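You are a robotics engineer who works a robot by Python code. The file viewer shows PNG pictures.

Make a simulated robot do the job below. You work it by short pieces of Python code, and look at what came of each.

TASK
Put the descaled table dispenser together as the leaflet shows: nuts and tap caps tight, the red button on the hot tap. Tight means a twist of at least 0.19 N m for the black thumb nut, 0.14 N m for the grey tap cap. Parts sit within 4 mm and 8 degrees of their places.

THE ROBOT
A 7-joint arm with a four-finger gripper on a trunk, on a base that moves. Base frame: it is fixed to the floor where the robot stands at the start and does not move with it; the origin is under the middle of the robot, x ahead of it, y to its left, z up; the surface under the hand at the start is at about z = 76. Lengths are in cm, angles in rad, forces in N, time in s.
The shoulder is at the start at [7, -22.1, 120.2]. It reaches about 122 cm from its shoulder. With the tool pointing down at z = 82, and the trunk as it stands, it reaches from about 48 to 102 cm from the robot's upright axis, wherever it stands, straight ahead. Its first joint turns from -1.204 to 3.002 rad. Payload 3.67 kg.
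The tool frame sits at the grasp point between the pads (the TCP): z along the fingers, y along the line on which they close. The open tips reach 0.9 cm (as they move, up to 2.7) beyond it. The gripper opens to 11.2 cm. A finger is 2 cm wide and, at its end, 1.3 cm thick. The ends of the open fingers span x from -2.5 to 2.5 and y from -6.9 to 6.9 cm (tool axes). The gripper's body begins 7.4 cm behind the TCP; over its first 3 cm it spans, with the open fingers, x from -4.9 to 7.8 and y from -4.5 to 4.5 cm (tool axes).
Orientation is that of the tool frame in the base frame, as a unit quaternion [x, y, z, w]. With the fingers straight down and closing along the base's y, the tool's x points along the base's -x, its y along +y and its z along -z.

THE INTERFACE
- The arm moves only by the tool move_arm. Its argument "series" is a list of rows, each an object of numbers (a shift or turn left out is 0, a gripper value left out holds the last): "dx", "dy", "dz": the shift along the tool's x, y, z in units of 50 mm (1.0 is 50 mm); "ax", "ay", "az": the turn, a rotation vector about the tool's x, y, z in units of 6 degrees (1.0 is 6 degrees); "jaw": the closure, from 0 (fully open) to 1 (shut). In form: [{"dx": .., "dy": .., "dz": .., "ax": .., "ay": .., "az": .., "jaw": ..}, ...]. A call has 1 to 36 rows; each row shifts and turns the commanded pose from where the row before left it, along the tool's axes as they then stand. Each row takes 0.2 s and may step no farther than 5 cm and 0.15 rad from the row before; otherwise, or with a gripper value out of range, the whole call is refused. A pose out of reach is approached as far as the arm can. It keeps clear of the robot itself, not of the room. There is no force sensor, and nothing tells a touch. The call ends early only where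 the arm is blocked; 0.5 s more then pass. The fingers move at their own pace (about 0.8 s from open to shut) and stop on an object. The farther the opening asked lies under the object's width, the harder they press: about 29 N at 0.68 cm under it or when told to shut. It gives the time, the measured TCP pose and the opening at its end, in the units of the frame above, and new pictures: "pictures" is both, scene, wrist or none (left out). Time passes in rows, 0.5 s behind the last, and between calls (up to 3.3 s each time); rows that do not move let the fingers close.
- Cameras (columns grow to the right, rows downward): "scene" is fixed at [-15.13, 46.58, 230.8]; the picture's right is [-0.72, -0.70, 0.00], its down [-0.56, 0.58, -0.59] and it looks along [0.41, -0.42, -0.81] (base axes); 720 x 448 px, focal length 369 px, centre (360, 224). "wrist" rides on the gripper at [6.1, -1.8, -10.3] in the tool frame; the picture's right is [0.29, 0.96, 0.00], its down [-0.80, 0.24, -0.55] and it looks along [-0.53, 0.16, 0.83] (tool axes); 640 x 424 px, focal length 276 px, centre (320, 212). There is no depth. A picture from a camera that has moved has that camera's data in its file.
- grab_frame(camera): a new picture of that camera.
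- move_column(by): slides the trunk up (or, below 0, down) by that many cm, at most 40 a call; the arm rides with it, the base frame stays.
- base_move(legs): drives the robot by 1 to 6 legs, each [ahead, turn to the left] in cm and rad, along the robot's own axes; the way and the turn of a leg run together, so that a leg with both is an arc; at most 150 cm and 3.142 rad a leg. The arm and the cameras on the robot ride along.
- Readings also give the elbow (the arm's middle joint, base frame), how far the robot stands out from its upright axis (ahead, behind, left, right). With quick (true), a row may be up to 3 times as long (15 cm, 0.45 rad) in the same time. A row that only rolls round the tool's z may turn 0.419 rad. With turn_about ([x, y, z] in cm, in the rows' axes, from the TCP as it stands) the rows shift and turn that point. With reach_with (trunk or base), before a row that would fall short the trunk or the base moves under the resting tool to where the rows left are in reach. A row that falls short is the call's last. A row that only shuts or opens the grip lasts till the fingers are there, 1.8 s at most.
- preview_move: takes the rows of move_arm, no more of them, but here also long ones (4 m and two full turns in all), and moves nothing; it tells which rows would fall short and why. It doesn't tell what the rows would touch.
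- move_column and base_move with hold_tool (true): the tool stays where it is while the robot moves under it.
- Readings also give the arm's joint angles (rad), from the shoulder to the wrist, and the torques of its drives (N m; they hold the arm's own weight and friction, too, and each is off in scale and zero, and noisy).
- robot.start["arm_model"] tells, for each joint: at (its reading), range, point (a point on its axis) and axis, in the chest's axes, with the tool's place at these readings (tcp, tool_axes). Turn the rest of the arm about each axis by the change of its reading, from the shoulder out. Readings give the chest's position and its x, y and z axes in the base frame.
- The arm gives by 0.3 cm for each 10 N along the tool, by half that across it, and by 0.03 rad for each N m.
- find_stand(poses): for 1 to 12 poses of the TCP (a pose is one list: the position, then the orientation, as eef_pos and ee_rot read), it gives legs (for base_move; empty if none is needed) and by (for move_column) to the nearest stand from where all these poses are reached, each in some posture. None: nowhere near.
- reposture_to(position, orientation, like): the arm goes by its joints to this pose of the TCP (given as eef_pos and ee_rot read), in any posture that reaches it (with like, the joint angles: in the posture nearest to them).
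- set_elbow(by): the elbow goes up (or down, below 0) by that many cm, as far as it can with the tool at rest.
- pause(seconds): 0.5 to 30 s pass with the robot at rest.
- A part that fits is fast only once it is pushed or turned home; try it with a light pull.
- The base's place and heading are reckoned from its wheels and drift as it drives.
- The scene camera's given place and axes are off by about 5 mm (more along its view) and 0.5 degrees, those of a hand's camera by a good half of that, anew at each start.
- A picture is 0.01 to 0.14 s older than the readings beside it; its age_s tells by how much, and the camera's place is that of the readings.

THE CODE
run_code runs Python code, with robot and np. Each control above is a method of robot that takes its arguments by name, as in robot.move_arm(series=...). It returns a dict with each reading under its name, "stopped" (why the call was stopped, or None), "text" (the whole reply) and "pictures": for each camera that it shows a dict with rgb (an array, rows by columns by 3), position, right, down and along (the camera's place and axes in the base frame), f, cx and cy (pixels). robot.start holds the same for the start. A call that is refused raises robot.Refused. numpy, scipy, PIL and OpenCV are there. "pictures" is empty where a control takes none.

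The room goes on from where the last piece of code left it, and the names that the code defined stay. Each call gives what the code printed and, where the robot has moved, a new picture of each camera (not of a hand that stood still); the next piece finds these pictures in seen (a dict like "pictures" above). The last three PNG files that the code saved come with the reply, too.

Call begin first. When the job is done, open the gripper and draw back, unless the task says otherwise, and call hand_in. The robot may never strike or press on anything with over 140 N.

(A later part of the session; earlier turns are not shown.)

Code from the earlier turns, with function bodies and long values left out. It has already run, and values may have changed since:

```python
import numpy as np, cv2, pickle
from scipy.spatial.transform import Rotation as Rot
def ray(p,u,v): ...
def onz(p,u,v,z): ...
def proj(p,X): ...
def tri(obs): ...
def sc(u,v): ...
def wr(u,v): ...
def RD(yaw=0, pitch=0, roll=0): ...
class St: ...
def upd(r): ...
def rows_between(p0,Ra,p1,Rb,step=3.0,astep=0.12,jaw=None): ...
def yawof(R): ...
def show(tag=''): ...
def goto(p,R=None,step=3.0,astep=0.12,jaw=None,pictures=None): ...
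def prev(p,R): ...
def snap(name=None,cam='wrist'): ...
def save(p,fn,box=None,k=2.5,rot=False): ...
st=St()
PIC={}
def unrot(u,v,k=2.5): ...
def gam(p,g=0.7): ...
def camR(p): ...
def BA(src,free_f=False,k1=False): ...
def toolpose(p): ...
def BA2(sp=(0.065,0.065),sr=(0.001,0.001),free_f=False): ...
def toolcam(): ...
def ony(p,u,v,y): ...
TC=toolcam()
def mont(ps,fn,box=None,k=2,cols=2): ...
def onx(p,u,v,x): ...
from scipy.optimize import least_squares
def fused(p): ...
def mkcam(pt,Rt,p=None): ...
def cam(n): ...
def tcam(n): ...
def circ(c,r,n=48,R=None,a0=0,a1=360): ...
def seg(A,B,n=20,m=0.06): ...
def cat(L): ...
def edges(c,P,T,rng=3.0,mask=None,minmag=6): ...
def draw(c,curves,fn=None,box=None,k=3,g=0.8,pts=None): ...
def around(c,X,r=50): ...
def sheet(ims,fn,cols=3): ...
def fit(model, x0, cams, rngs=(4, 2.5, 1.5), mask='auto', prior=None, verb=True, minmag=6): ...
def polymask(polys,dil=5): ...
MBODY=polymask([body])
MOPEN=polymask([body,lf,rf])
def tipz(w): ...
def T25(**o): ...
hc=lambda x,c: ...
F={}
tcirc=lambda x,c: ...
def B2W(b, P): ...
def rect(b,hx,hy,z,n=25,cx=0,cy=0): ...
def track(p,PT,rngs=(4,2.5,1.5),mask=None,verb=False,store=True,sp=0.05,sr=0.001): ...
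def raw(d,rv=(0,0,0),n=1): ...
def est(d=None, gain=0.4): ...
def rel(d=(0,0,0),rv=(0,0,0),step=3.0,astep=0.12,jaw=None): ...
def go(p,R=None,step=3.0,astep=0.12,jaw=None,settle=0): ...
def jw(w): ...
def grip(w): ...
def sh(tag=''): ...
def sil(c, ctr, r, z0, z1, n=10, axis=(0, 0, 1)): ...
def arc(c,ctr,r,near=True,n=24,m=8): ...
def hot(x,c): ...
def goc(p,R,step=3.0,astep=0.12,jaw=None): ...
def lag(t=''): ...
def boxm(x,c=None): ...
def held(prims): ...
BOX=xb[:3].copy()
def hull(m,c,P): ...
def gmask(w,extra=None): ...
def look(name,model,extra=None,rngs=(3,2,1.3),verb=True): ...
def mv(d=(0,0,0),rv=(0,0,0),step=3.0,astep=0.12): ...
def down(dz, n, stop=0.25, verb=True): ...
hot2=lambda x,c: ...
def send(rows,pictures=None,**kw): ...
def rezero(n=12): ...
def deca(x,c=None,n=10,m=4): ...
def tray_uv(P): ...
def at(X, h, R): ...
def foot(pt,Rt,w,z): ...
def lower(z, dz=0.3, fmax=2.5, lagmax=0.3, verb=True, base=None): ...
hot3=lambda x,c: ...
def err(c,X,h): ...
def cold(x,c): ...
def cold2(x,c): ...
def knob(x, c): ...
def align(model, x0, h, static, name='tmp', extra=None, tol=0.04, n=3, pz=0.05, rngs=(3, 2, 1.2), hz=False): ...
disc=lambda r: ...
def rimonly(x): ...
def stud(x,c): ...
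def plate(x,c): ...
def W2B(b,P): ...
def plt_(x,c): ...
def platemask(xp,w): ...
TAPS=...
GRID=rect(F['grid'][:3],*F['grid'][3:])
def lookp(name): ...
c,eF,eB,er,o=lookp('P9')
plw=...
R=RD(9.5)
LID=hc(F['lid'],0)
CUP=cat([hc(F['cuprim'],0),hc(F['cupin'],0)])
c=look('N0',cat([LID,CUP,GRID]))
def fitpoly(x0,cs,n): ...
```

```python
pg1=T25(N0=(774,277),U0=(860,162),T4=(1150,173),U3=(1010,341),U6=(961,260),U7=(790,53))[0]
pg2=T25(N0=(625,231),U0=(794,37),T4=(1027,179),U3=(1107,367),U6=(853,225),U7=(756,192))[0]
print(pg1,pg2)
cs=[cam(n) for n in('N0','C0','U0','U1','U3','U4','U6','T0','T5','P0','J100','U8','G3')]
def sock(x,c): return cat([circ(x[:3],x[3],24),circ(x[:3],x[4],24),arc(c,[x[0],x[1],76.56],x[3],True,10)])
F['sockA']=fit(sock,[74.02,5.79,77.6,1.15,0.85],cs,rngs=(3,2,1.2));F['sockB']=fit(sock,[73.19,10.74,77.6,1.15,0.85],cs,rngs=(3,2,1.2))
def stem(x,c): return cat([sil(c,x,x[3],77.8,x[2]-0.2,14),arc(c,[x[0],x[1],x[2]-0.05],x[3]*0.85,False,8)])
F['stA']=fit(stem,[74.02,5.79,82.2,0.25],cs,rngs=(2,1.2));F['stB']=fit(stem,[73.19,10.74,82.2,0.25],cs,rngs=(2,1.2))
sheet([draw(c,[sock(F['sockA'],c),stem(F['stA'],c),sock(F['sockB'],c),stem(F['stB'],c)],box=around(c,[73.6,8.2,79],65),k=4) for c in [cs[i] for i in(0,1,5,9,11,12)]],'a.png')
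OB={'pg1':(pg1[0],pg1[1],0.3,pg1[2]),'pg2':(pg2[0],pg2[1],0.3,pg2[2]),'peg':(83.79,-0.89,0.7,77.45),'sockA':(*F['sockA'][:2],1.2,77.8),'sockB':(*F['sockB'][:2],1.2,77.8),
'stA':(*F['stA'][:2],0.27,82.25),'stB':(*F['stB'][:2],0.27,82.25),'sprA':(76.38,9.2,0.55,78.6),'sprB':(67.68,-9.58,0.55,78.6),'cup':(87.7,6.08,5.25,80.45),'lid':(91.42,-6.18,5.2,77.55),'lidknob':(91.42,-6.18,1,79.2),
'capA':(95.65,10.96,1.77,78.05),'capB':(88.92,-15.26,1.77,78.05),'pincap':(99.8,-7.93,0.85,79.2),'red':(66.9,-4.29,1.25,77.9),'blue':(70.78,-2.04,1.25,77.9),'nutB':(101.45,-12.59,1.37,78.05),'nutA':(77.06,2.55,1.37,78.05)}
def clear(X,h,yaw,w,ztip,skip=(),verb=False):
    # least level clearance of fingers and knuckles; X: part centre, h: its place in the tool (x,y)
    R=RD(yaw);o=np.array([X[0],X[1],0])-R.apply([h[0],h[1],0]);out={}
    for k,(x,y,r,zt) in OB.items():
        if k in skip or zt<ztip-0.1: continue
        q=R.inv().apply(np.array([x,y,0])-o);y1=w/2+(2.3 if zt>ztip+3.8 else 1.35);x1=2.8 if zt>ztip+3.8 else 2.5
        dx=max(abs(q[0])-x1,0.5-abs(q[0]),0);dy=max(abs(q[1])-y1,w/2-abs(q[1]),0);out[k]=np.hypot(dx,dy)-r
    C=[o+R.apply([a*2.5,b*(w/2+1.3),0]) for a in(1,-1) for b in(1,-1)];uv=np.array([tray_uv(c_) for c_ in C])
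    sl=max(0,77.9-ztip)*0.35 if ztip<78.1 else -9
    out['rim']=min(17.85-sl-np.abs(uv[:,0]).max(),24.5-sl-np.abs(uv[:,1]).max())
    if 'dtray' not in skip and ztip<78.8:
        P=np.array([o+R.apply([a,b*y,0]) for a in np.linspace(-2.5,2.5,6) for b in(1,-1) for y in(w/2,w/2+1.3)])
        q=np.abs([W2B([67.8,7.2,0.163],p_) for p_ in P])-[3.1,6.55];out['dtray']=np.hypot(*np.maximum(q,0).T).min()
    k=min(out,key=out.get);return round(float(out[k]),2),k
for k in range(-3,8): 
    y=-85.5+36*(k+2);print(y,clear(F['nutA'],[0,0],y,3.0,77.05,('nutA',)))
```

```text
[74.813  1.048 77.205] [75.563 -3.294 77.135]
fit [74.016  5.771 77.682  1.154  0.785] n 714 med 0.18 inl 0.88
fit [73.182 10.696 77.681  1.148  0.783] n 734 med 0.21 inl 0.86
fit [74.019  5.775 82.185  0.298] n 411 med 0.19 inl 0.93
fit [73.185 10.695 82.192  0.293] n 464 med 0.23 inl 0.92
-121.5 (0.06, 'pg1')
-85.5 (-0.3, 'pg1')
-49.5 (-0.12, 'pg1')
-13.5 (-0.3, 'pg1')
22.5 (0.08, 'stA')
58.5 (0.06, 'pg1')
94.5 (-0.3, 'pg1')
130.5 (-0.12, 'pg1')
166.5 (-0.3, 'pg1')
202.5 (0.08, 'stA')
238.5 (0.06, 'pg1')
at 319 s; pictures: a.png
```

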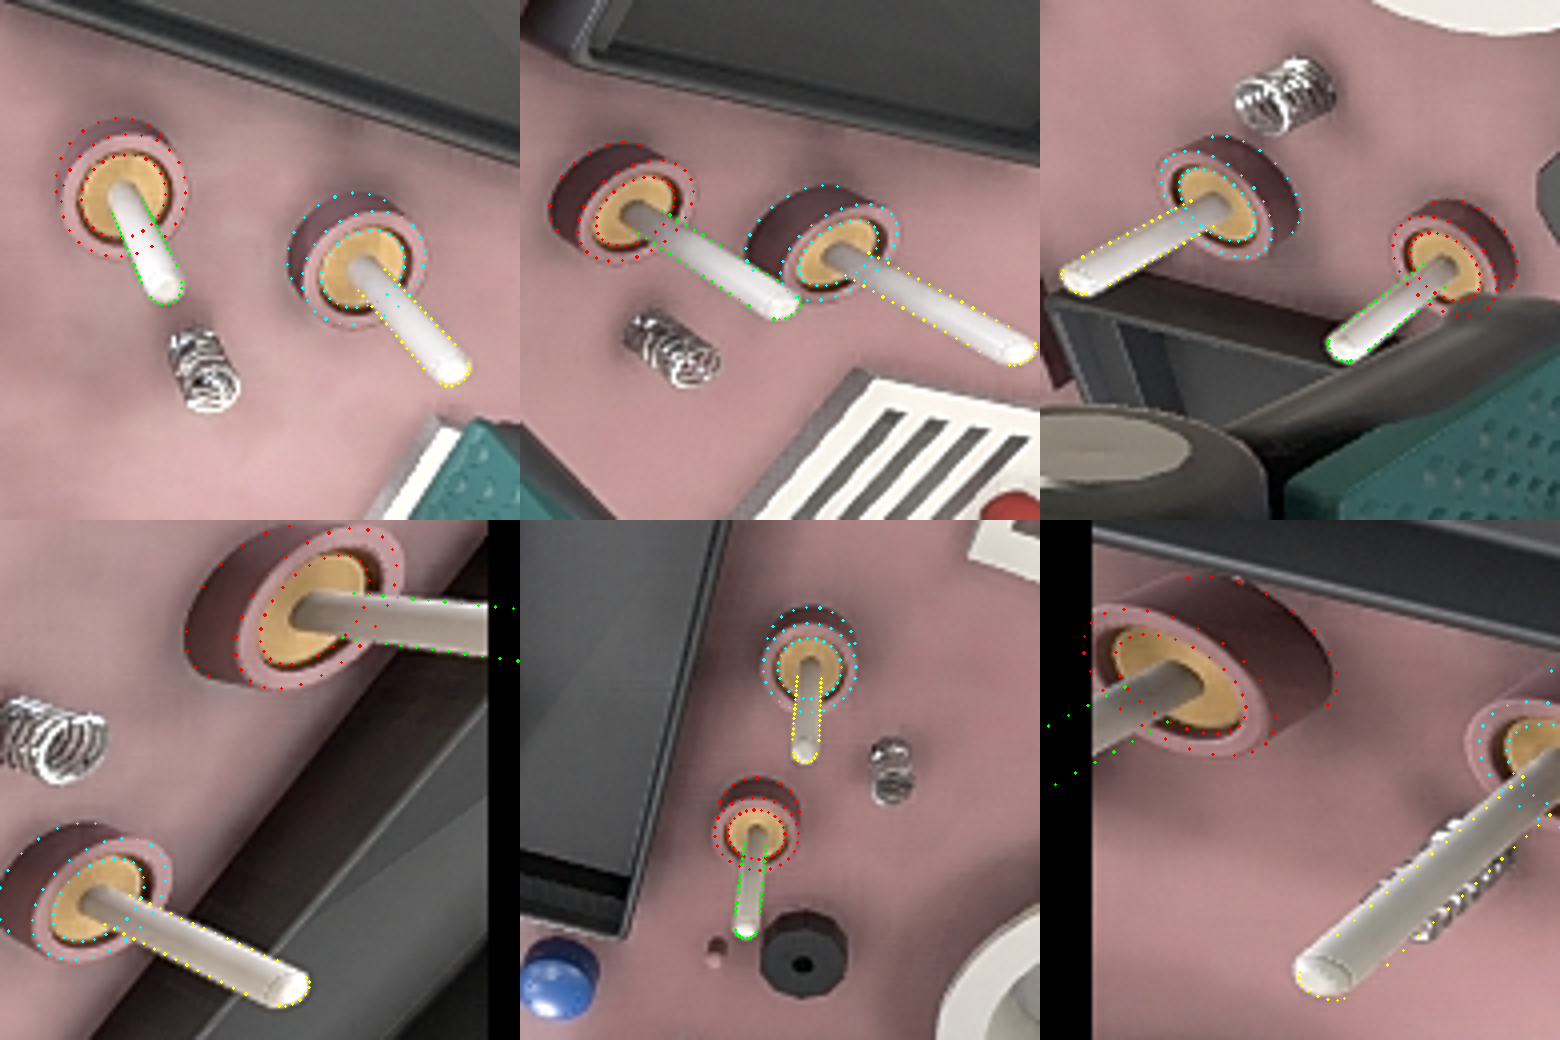

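```python
def tcpz(ztip,w): return ztip+tipz(w)-0.13
print(clear(F['nutA'],[0,0],130.5,3.1,77.32,('nutA',)))
R=RD(130.5);goc([77,2.5,90],R,astep=0.14);grip(3.1)
SOCK=cat([circ(F[k][:3],F[k][3],24) for k in('sockA','sockB')]);TRAY4=cat([LID,CUP,GRID,SOCK])
goc([77.06+0.15,2.55-0.18,86],R)
nut=lambda a: (lambda x,c: cat([deca([x[0],x[1],x[2],1.353,a]),circ(x[:3],0.34,16)]))
c,x,e=align(nut(F['nutA'][4]),F['nutA'][:3],[0.08,0,8],TRAY4,'N1')
goc([st.cp[0],st.cp[1],81.7],R,step=1.5)
c,x,e=align(nut(F['nutA'][4]),F['nutA'][:3],[0.08,0,3.7],TRAY4,'N2')
hit=lower(tcpz(77.3,2.6)+0.05,0.3)
c,x,e=align(nut(F['nutA'][4]),F['nutA'][:3],[0.08,0,1.9],TRAY4,'N3',n=0)
if not hit:
    print(grip(2.7),grip(1.7));snap('N4');mv([0,0,2],step=1);snap('N5')
sheet([draw(cam(n),[],box=(230,90,430,270),k=3.5) for n in('N2','N3','N4','N5') if n in PIC],'a.png',2)
```

```text
(1.14, 'sockA')
  target [76.925  2.687 77.567] target-held [-0.231  0.214 -0.274] tilt [0.001 0.001]
  target [76.911  2.691 77.554] target-held [-0.043  0.066 -0.39 ] tilt [-0. -0.]
  target [76.922  2.685 77.531] target-held [-0.021 -0.117 -0.325] tilt [0.002 0.001]
  target [76.96   2.656 77.665] target-held [ 0.048 -0.018 -0.251] tilt [0.001 0.001]
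  target [77.097  2.589 77.972] target-held [ 0.195 -0.128  0.175] tilt [0.002 0.   ]
  target [76.933  2.693 77.641] target-held [-0.117  0.151 -0.181] tilt [0.002 0.001]
  target [76.942  2.668 77.68 ] target-held [-0.072 -0.058 -0.202] tilt [0.003 0.001]
  target [77.091  2.59  77.963] target-held [ 0.167 -0.098  0.144] tilt [0.004 0.001]
free 81.40/-0.09/0.0 81.10/-0.08/-0.2 80.80/-0.13/0.3 80.50/0.07/0.4 80.20/0.06/0.5 79.92/0.00/-1.1 lag [-0.171  0.185  0.001]
  target [76.865  2.644 77.618] target-held [ 0.043  0.005 -0.388] tilt [0.01  0.001]
2.63 2.52
at 334 s; pictures: scene, wrist, a.png
```

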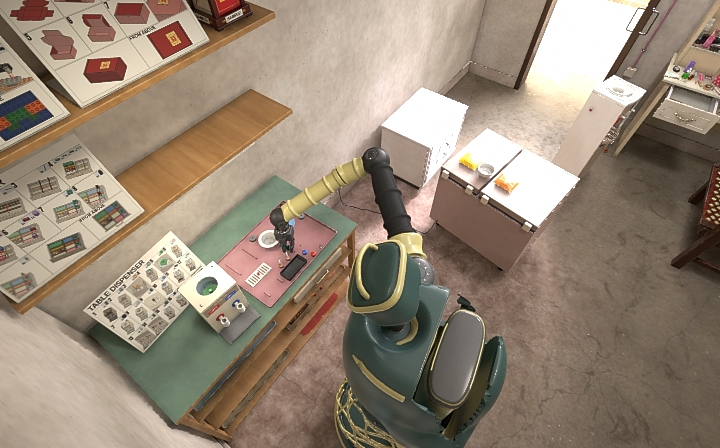

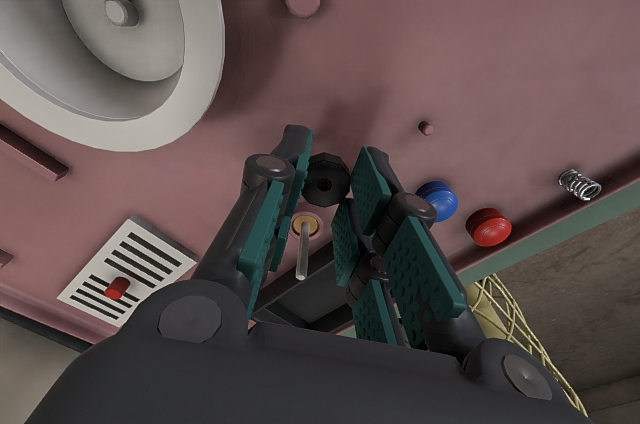

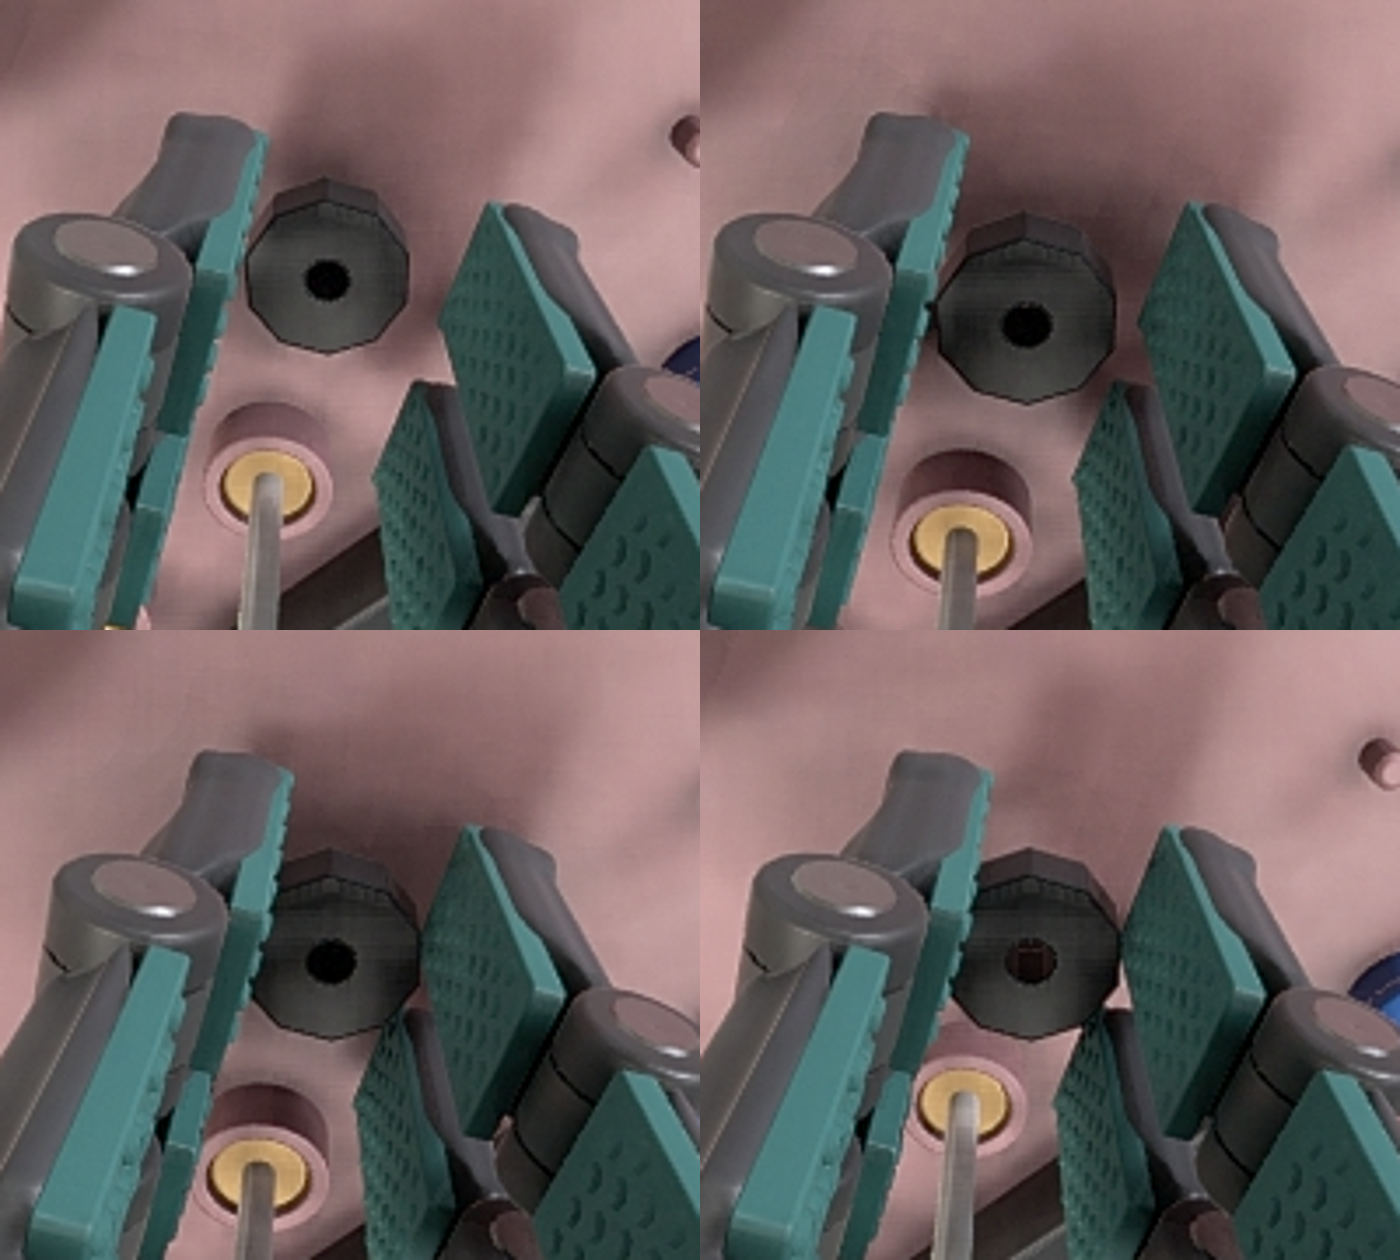

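```python
def rob(r,s=0.5): return np.sign(r)*s*np.sqrt(np.log1p((r/s)**2))
def fit(model,x0,cams,rngs=(4,2.5,1.5),mask='auto',prior=None,verb=True,minmag=6):
    x0=np.array(x0,float);x=x0.copy()
    for rng in rngs:
        E=[]
        for c in cams:
            P,T=model(x,c);m=(MOPEN if c['w']>11 else gmask(c['w'])) if isinstance(mask,str) else mask
            E.append(edges(c,P,T,rng,m,minmag))
        dat=lambda x: np.concatenate([((proj(c,model(x,c)[0])-e[0])*e[1]).sum(1)[e[2]] for c,e in zip(cams,E)])
        res=lambda x: np.r_[rob(dat(x),max(0.5,rng/4)),(x-x0)/prior*1.0] if prior is not None else rob(dat(x),max(0.5,rng/4))
        x=least_squares(res,x).x
    d=dat(x);st.med=np.median(np.abs(d));st.inl=np.mean(np.abs(d)<0.7)
    if verb: print('fit',x,'n',len(d),'med %.2f'%st.med,'inl %.2f'%st.inl)
    return x
def track(p,PT,rngs=(4,2.5,1.5),mask=None,verb=False,store=True,sp=0.05,sr=0.0013):
    if isinstance(p,str): p=PIC[p]
    p0,Rr=fused(p);P,T=PT;x=np.zeros(6)
    if mask is None: mask=MOPEN if p['w']>11 else gmask(p['w'])
    mk=lambda x: mkcam(p0+x[:3],Rot.from_rotvec(x[3:])*Rr,p)
    for rng in rngs:
        e=edges(mk(x),P,T,rng,mask)
        f=lambda x: np.r_[rob(((proj(mk(x),P)-e[0])*e[1]).sum(1)[e[2]],0.7),x[:3]/sp*0.6,x[3:]/sr*0.6]
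        r=least_squares(f,x);x=r.x
    if verb: print('track d',x[:3],x[3:]*1000,'n',e[2].sum(),'med %.2f'%np.median(np.abs(r.fun[:-6])))
    R=Rot.from_rotvec(x[3:])*Rr
    if store: p['fit']=(p0+x[:3],R.as_quat())
    return p0+x[:3],R
cs=[cam(n) for n in('N0','N1','N2','N3','C0','U1','U0','U3','U4','J100')]
x=fit(lambda x,c: circ(x[:3],x[3],20),[77.06,2.55,78.0,0.34],cs,rngs=(2,1.2))
def nutm(x,c): return cat([deca([x[0],x[1],x[2],x[3],x[4]]),circ(x[:3],0.34,20)])
xn=fit(nutm,[0.08,0,1.9,1.3,np.radians(18)],[tcam('N5')],prior=np.array([1,1,.01,.1,.3]),rngs=(3,2,1.2),mask=MBODY)
xh_=fit(lambda x,c: circ(x[:3],x[3],20),[xn[0],xn[1],1.9,0.34],[tcam('N5')],prior=np.array([1,1,.001,.1]),rngs=(2,1.2),mask=MBODY,minmag=3)
draw(tcam('N5'),[nutm(xn,TC)],'a.png',box=(285,140,365,220),k=10,g=0.55);
```

```text
fit [77.055  2.541 78.002  0.341] n 200 med 0.21 inl 0.92
fit [ 0.247 -0.003  1.9    1.341  0.331] n 56 med 0.25 inl 0.79
fit [ 0.263 -0.017  1.9    0.371] n 20 med 0.07 inl 0.95
at 334 s; pictures: a.png
```

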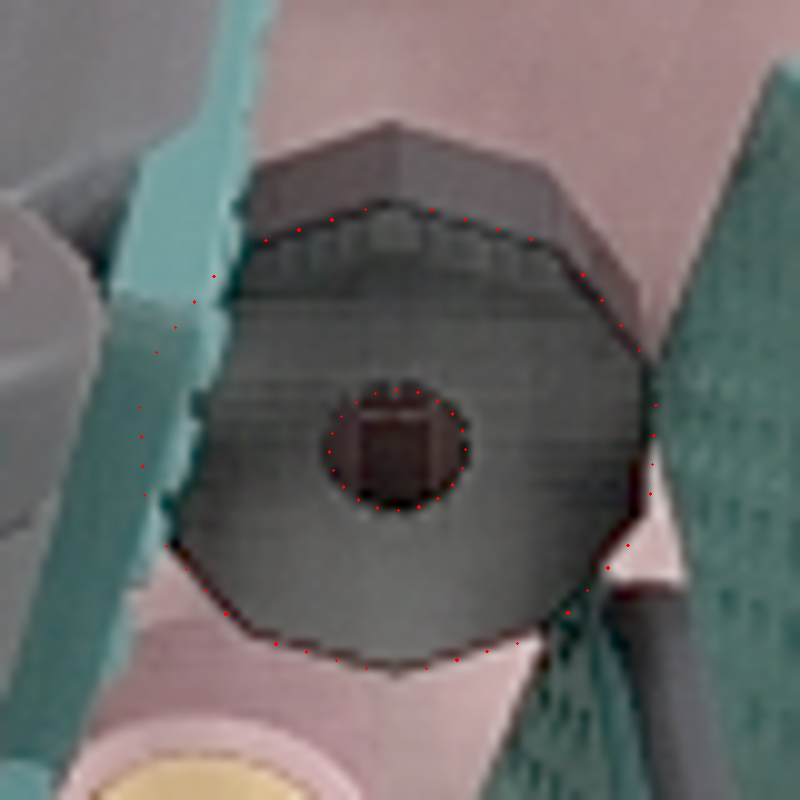

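```python
hn=np.array([0.255,-0.01,1.9]);exn=circ(hn,1.45,16)[0];exn=np.r_[exn,exn+[0,0,1.5]]
PLW=plw(F['plw']);BOX5=cat([PLW,TAPS,GRID,CUP,circ(F['baf'],3.493,60)])
mv([0,0,8]);goc([72,20,108],RD(180),astep=0.14);R=RD(228)
goc(at([F['sF'][0]+0.05,F['sF'][1]-0.15,106],hn,R),R,astep=0.14);print(st.q)
def stud2(x,c): return cat([circ(x[:3],0.205,16),sil(c,x,0.29,99.42,x[2]-0.12,10),arc(c,[x[0],x[1],99.38],0.37,True,8)])
SF=np.array([68.261,48.34,100.8])
c,x,e=align(stud2,SF,hn,BOX5,'N6',exn,rngs=(2.5,1.5,1.2),pz=0.02)
draw(c,[BOX5,stud2(x,c)],'a.png',k=2.5);draw(c,[stud2(x,c)],'b.png',box=around(c,x,35),k=12);
```

```text
[ 1.888  0.237  1.325  1.482 -1.246 -1.438 -2.459]
  target [ 68.22  48.38 100.8 ] target-held [-0.132 -0.11  -5.178] tilt [-0.    -0.001]
  target [ 68.236  48.364 100.8  ] target-held [ 0.049 -0.006 -5.119] tilt [-0.001  0.001]
  target [ 68.244  48.369 100.8  ] target-held [ 0.068 -0.031 -5.114] tilt [-0.001  0.001]
  target [ 68.268  48.351 100.8  ] target-held [-0.014  0.055 -5.107] tilt [-0.001  0.001]
at 341 s; pictures: scene, wrist, a.png, b.png
```

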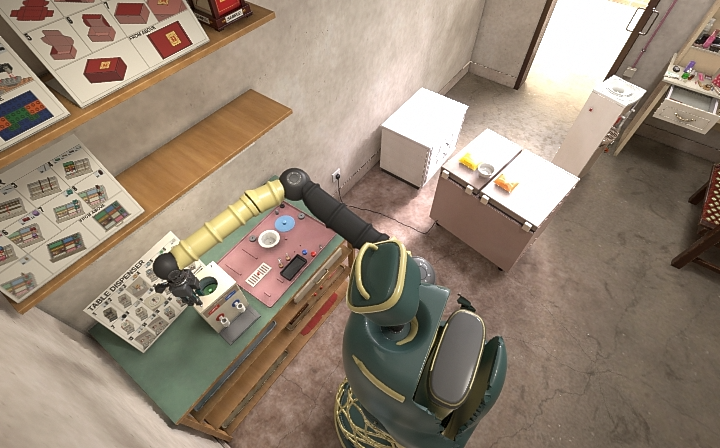

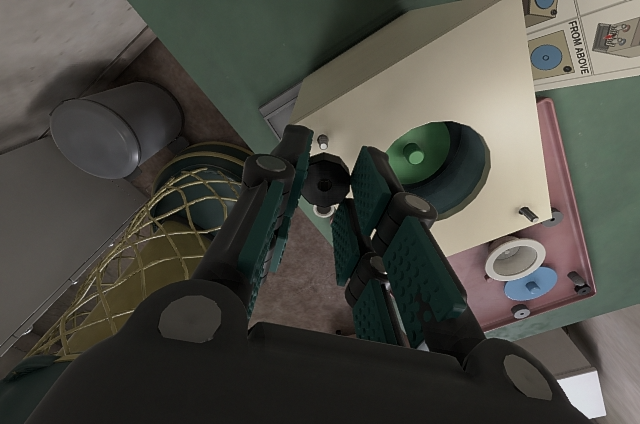

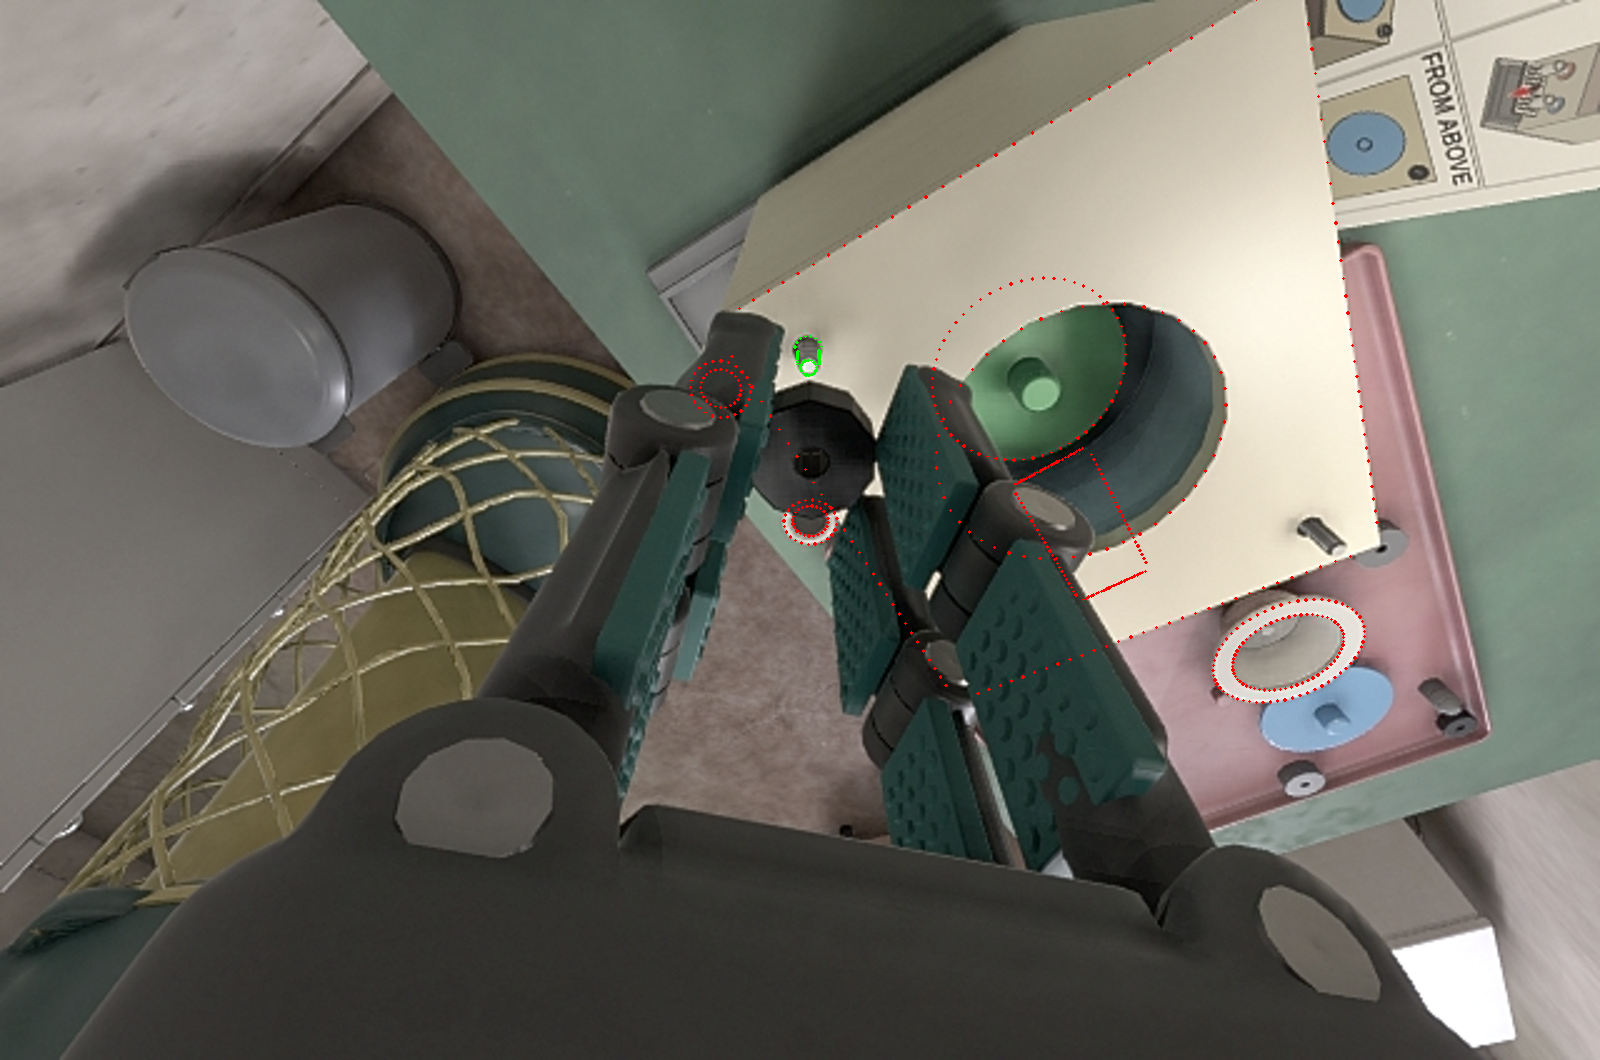

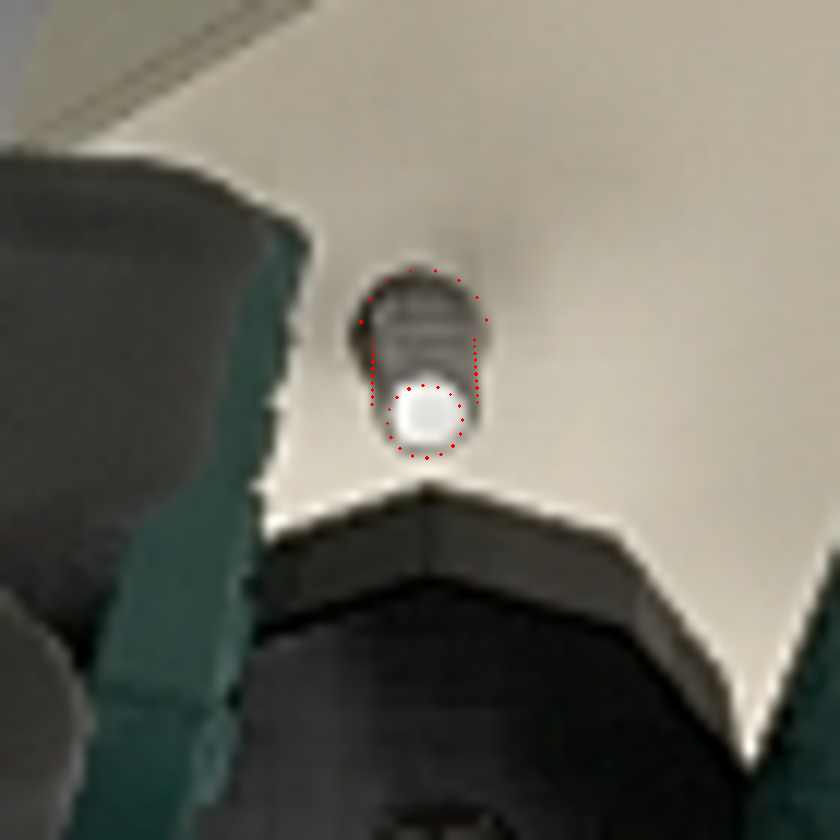

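```python
SF=np.array([68.26,48.35,100.75]);BOX5=cat([PLW,TAPS,CUP,circ(F['baf'],3.493,60)])
mv([0,0.03,-3.3],step=1.5)
c,x,e=align(None,SF,hn,BOX5,'N7',exn,tol=0.035)
print(st.cp)
hit=lower(st.cp[2]-1.9,0.12,fmax=2.2)
c=look('N8',BOX5,exn);print('nut top',c['pt']+c['Rt'].apply(hn))
draw(c,[stud2(SF,c)],'b.png',box=(280,120,370,220),k=10,g=0.55);
```

```text
target [ 68.26  48.35 100.75] target-held [-0.011  0.013 -1.843] tilt [-0.002  0.001]
[ 68.135  47.895 104.6  ]
CONTACT 104.48/0.11/0.0 104.36/-0.10/0.0 104.24/-0.18/-0.6 104.12/-0.16/-1.3 104.00/-0.03/0.2 103.88/0.04/-0.4 103.76/-0.04/-0.1 103.64/-0.13/-0.3 103.52/0.04/0.1 103.40/-0.16/0.6 103.28/-0.09/0.1 103.16/-0.04/-0.3 103.04/0.08/2.2 102.92/0.20/3.4 lag [0.085 0.345 0.2  ]
track d [-0.041  0.023 -0.032] [1.756 0.026 0.757] n 178 med 0.15
 actual-cmd [0.056 0.339 0.16 ] [ 2.263 -2.867 -6.561]
nut top [ 68.361  48.433 101.181]
at 349 s; pictures: scene, wrist, b.png
```

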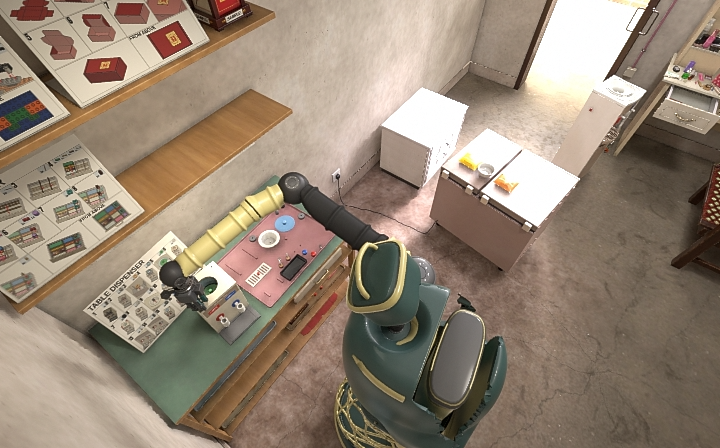

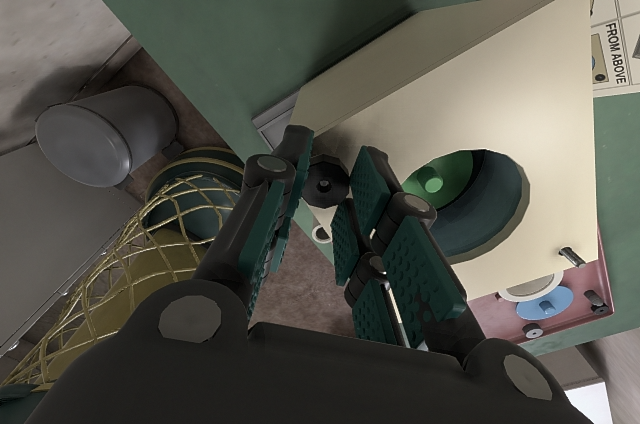

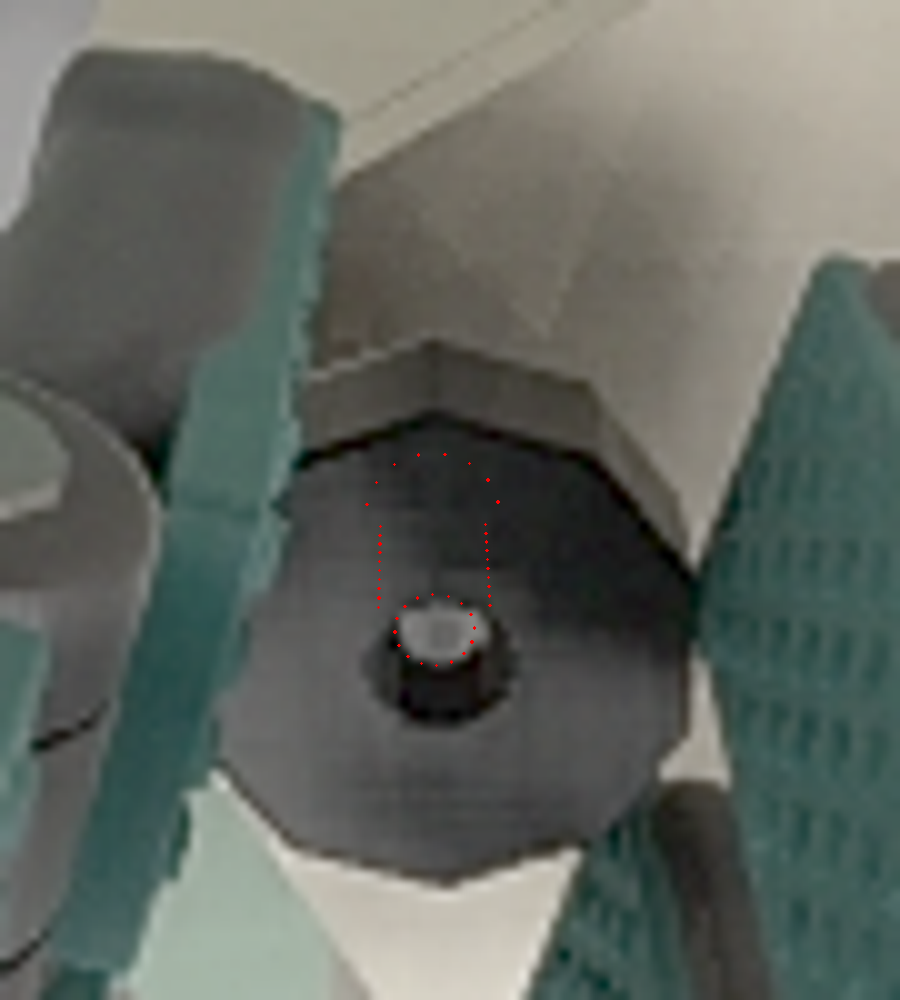

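```python
def turn(deg,h,dz=0,step=10):
    # clockwise seen from above, about the upright through the tool point h
    n=int(np.ceil(abs(deg)/step));rows=[];p,Rr=st.cp.copy(),st.cR;X=p+Rr.apply(h)
    for i in range(n):
        R2=Rot.from_euler('z',-deg/n,degrees=True)*Rr;X=X+[0,0,dz/n];p2=X-R2.apply(h)
        rows+=rows_between(p,Rr,p2,R2,5,0.41);p,Rr=p2,R2
    send(rows)
    l=st.p-st.cp;lr=(st.R*st.cR.inv()).as_rotvec()
    return l,lr
def tl(tag):
    l=st.p-st.cp;lr=(st.R*st.cR.inv()).as_rotvec()
    print(tag,'q7 %.2f'%st.q[6],'z %.2f'%st.p[2],'lag',l.round(2),'rot',(lr*1000).round(0),'tau1 %.1f'%st.tau[0],'tau567',st.tau[4:],'w',st.w)
BASE=st.base;print(BASE);tot=0
for i in range(8):
    turn(15,hn,dz=-0.005,step=7.5);tot+=15;tl(tot)
    if abs(st.tau[6])>0.35: break
c=look('N9',BOX5,exn);print('nut top',c['pt']+c['Rt'].apply(hn))
draw(c,[stud2(SF,c)],'b.png',box=(280,120,370,220),k=10,g=0.55);
```

```text
48.269999999999996
15 q7 -2.19 z 103.11 lag [0.11 0.33 0.2 ] rot [ 4. -5. -0.] tau1 45.2 tau567 [ 0.44 -0.62 -0.13] w 2.44
30 q7 -1.93 z 103.13 lag [0.1  0.33 0.22] rot [ 5. -5. -3.] tau1 44.9 tau567 [ 0.74 -0.26  0.08] w 2.44
45 q7 -1.68 z 103.13 lag [0.13 0.29 0.22] rot [2. 0. 2.] tau1 45.2 tau567 [ 0.44 -0.53  0.04] w 2.44
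60 q7 -1.43 z 103.03 lag [0.1  0.27 0.13] rot [ 2. -0. -1.] tau1 43.8 tau567 [ 0.61 -0.74  0.  ] w 2.44
75 q7 -1.17 z 103.02 lag [0.1  0.22 0.12] rot [-0. -0. -3.] tau1 45.3 tau567 [ 1.04 -0.42  0.03] w 2.44
90 q7 -0.92 z 103.01 lag [0.08 0.19 0.12] rot [-1. -2. -3.] tau1 45.7 tau567 [ 0.59  0.35 -0.06] w 2.42
105 q7 -0.66 z 102.96 lag [-0.03  0.15  0.07] rot [ 1. -3. -2.] tau1 46.0 tau567 [ 0.47  0.27 -0.01] w 2.42
120 q7 -0.42 z 102.95 lag [-0.07  0.13  0.07] rot [-4. -2. -0.] tau1 45.7 tau567 [0.45 0.28 0.02] w 2.42
track d [0.095 0.005 0.049] [-1.034 -0.64   0.984] n 138 med 0.11
 actual-cmd [0.037 0.111 0.159] [-3.177 -3.085  1.317]
nut top [ 68.341  48.196 101.14 ]
at 355 s; pictures: scene, wrist, b.png
```

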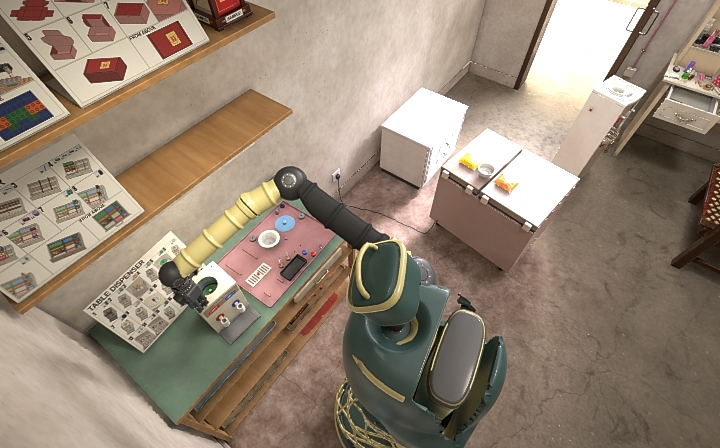

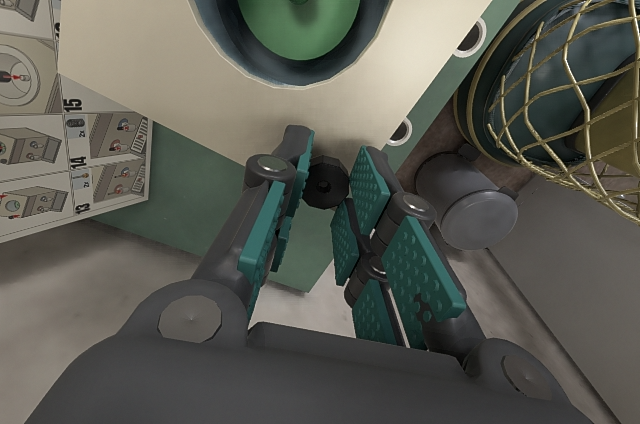

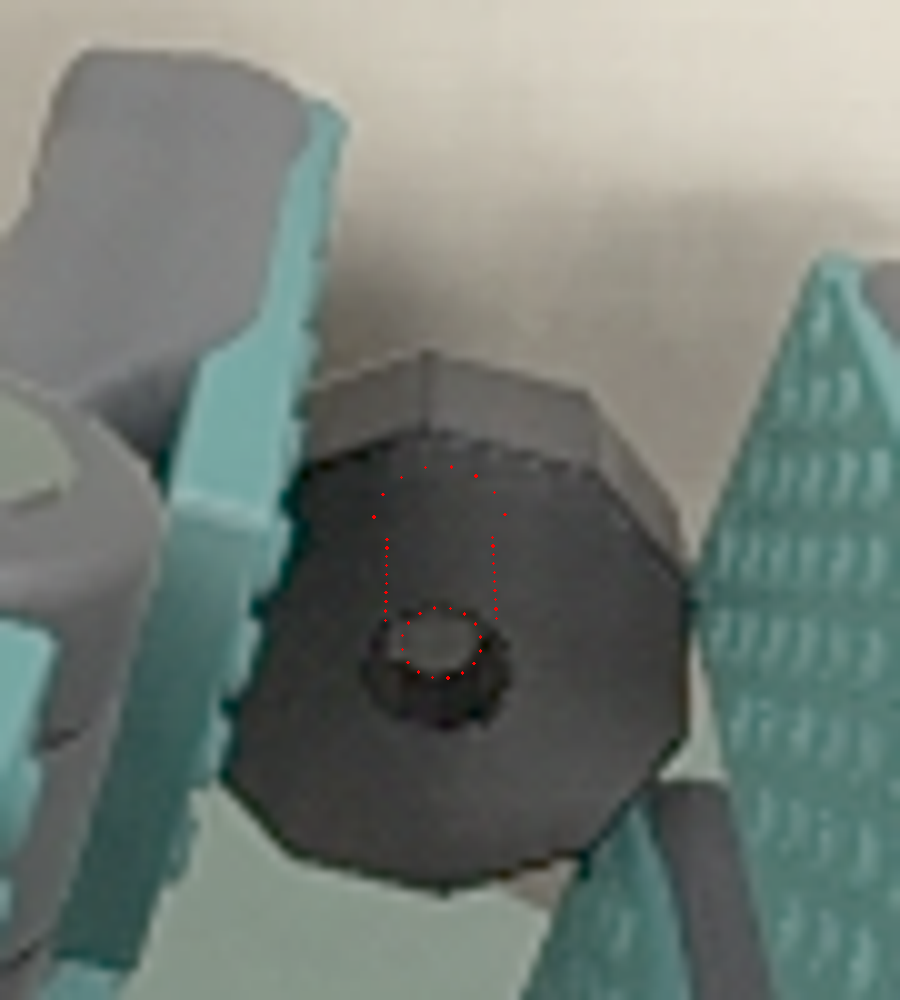

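```python
hn=np.array([0.11,-0.02,1.9])
Xc=np.array([68.30,48.09]);cur=(st.cp+st.cR.apply(hn))[:2];print(Xc-cur);mv([*(Xc-cur),0]);tl('c')
for i in range(12):
    turn(15,hn,dz=-0.012,step=7.5);tot+=15;tl(tot)
    if abs(st.tau[6])>0.25 or st.q[6]>2.65: break
c=look('N10',BOX5,exn);print('nut top',c['pt']+c['Rt'].apply(hn))
draw(c,[stud2(SF,c)],'b.png',box=(280,120,370,220),k=10,g=0.55);
```

```text
[ 0.037 -0.142]
c q7 -0.42 z 102.95 lag [-0.1   0.27  0.07] rot [-1. -2. -0.] tau1 45.6 tau567 [0.07 0.25 0.04] w 2.42
135 q7 -0.16 z 102.95 lag [-0.1   0.25  0.08] rot [ 1.  1. -4.] tau1 45.0 tau567 [ 0.17  0.05 -0.05] w 2.42
150 q7 0.08 z 102.96 lag [0.02 0.28 0.1 ] rot [ 3.  3. -3.] tau1 43.4 tau567 [ 0.04 -0.1   0.12] w 2.42
165 q7 0.33 z 102.95 lag [-0.01  0.28  0.11] rot [-0.  0. -1.] tau1 43.5 tau567 [ 0.   -0.09 -0.05] w 2.42
180 q7 0.56 z 102.95 lag [-0.02  0.27  0.12] rot [-0.  0.  3.] tau1 43.3 tau567 [-0.1  -0.22 -0.03] w 2.42
195 q7 0.81 z 102.94 lag [-0.03  0.27  0.12] rot [ 2.  1. -4.] tau1 43.5 tau567 [-0.16 -0.22  0.01] w 2.42
210 q7 1.04 z 102.93 lag [-0.06  0.29  0.12] rot [ 0. -2. -3.] tau1 41.9 tau567 [0.14 0.05 0.  ] w 2.42
225 q7 1.28 z 103.01 lag [-0.07  0.21  0.21] rot [ 2.  0. -6.] tau1 42.4 tau567 [ 0.13 -0.11 -0.08] w 2.42
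240 q7 1.51 z 103.00 lag [-0.08  0.22  0.22] rot [ 4. -2. -1.] tau1 41.0 tau567 [0.09 0.09 0.03] w 2.42
255 q7 1.73 z 102.99 lag [-0.08  0.25  0.22] rot [ 2. -0. -1.] tau1 41.2 tau567 [ 0.08 -0.07  0.  ] w 2.42
270 q7 1.96 z 102.98 lag [-0.09  0.27  0.22] rot [-1. -2. -2.] tau1 40.4 tau567 [-0.18 -0.04  0.  ] w 2.42
285 q7 2.17 z 102.97 lag [-0.08  0.28  0.22] rot [ 3.  1. -4.] tau1 39.0 tau567 [-0.01 -0.02  0.07] w 2.42
300 q7 2.38 z 102.96 lag [-0.05  0.3   0.22] rot [ 0. -0. -3.] tau1 38.5 tau567 [-0.2  -0.08 -0.09] w 2.42
track d [ 0.075 -0.004 -0.059] [-1.13   0.493  2.032] n 102 med 0.14
 actual-cmd [-0.022  0.299  0.175] [-0.294  1.122 -1.225]
nut top [ 68.276  48.388 101.011]
at 364 s; pictures: scene, wrist, b.png
```

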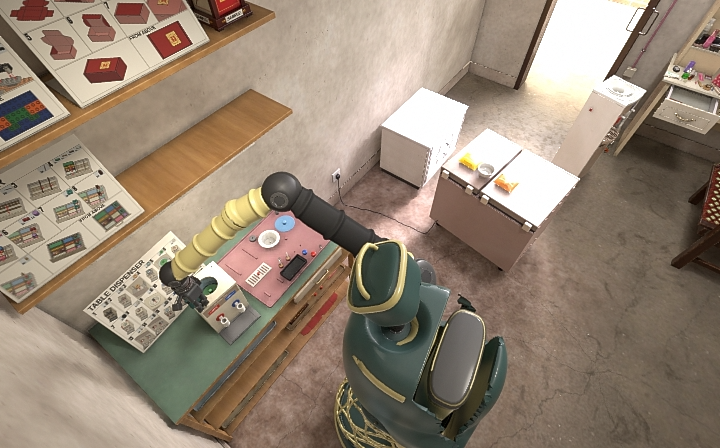

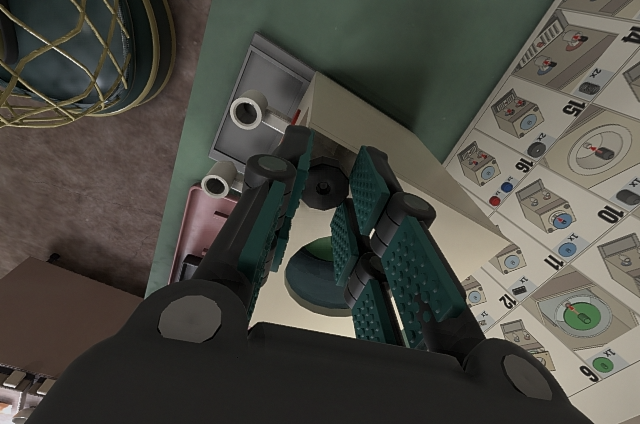

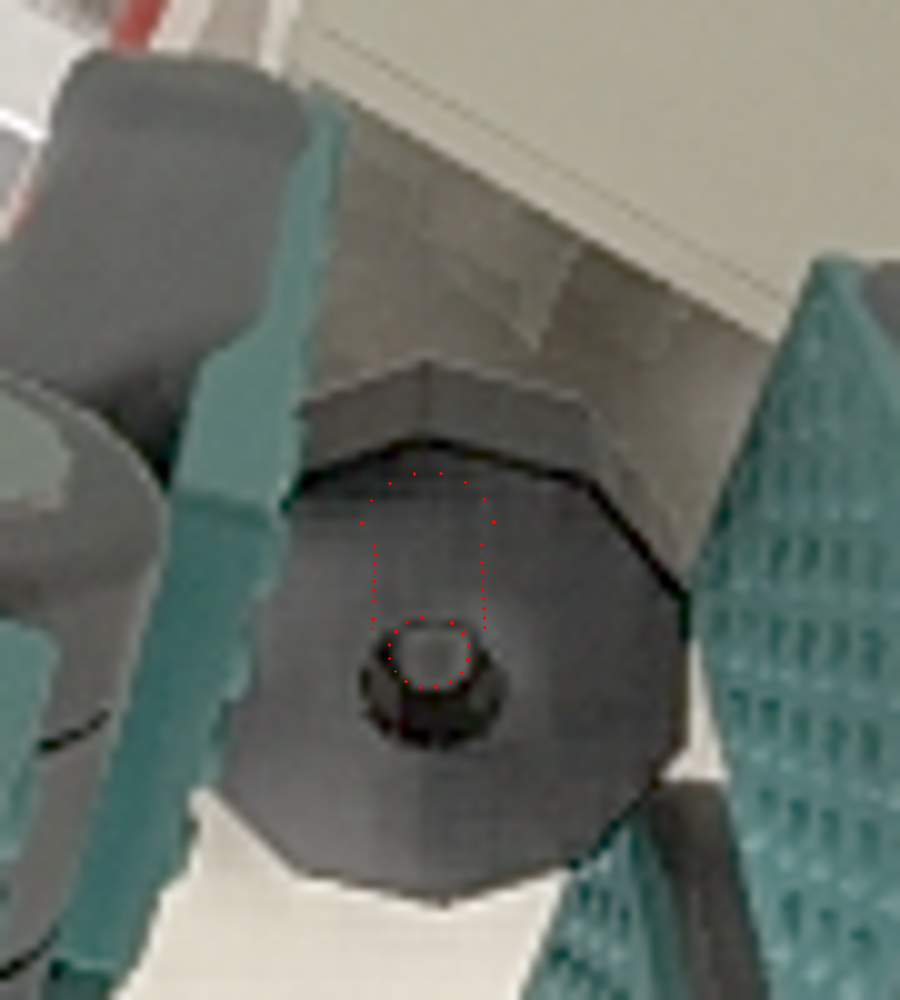

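```python
for i in range(6):
    mv([0,0,0.1]);tl('up %.2f'%st.cp[2])
c=look('N11',BOX5,exn);print('nut top',c['pt']+c['Rt'].apply(hn))
sheet([draw(cam(n),[],box=(300,160,350,210),k=12,g=0.5) for n in('N5','N8','N9','N10','N11')],'b.png',3);
```

```text
up 102.84 q7 2.38 z 102.96 lag [-0.05  0.31  0.12] rot [-0.  3. -6.] tau1 40.3 tau567 [-0.09 -0.19 -0.02] w 2.42
up 102.94 q7 2.38 z 102.96 lag [-0.05  0.31  0.02] rot [-0.  3. -6.] tau1 43.2 tau567 [-0.15 -0.17 -0.12] w 2.42
up 103.04 q7 2.38 z 102.96 lag [-0.05  0.31 -0.08] rot [-0.  3. -6.] tau1 43.3 tau567 [-0.01 -0.16  0.05] w 2.42
up 103.14 q7 2.38 z 102.96 lag [-0.04  0.31 -0.18] rot [-2.  4. -3.] tau1 46.7 tau567 [-0.1  -0.26 -0.05] w 2.42
up 103.24 q7 2.38 z 102.96 lag [-0.04  0.31 -0.28] rot [-5.  6. -3.] tau1 48.1 tau567 [-0.2  -0.15  0.02] w 2.42
up 103.34 q7 2.38 z 102.96 lag [-0.04  0.31 -0.38] rot [-4.  5. -3.] tau1 49.2 tau567 [-0.22 -0.09  0.  ] w 2.42
track d [ 0.018  0.016 -0.037] [-0.541  0.566  1.171] n 101 med 0.15
 actual-cmd [-0.003  0.311 -0.438] [-5.311  5.859 -1.705]
nut top [ 68.286  48.391 100.998]
at 366 s; pictures: scene, wrist, b.png
```

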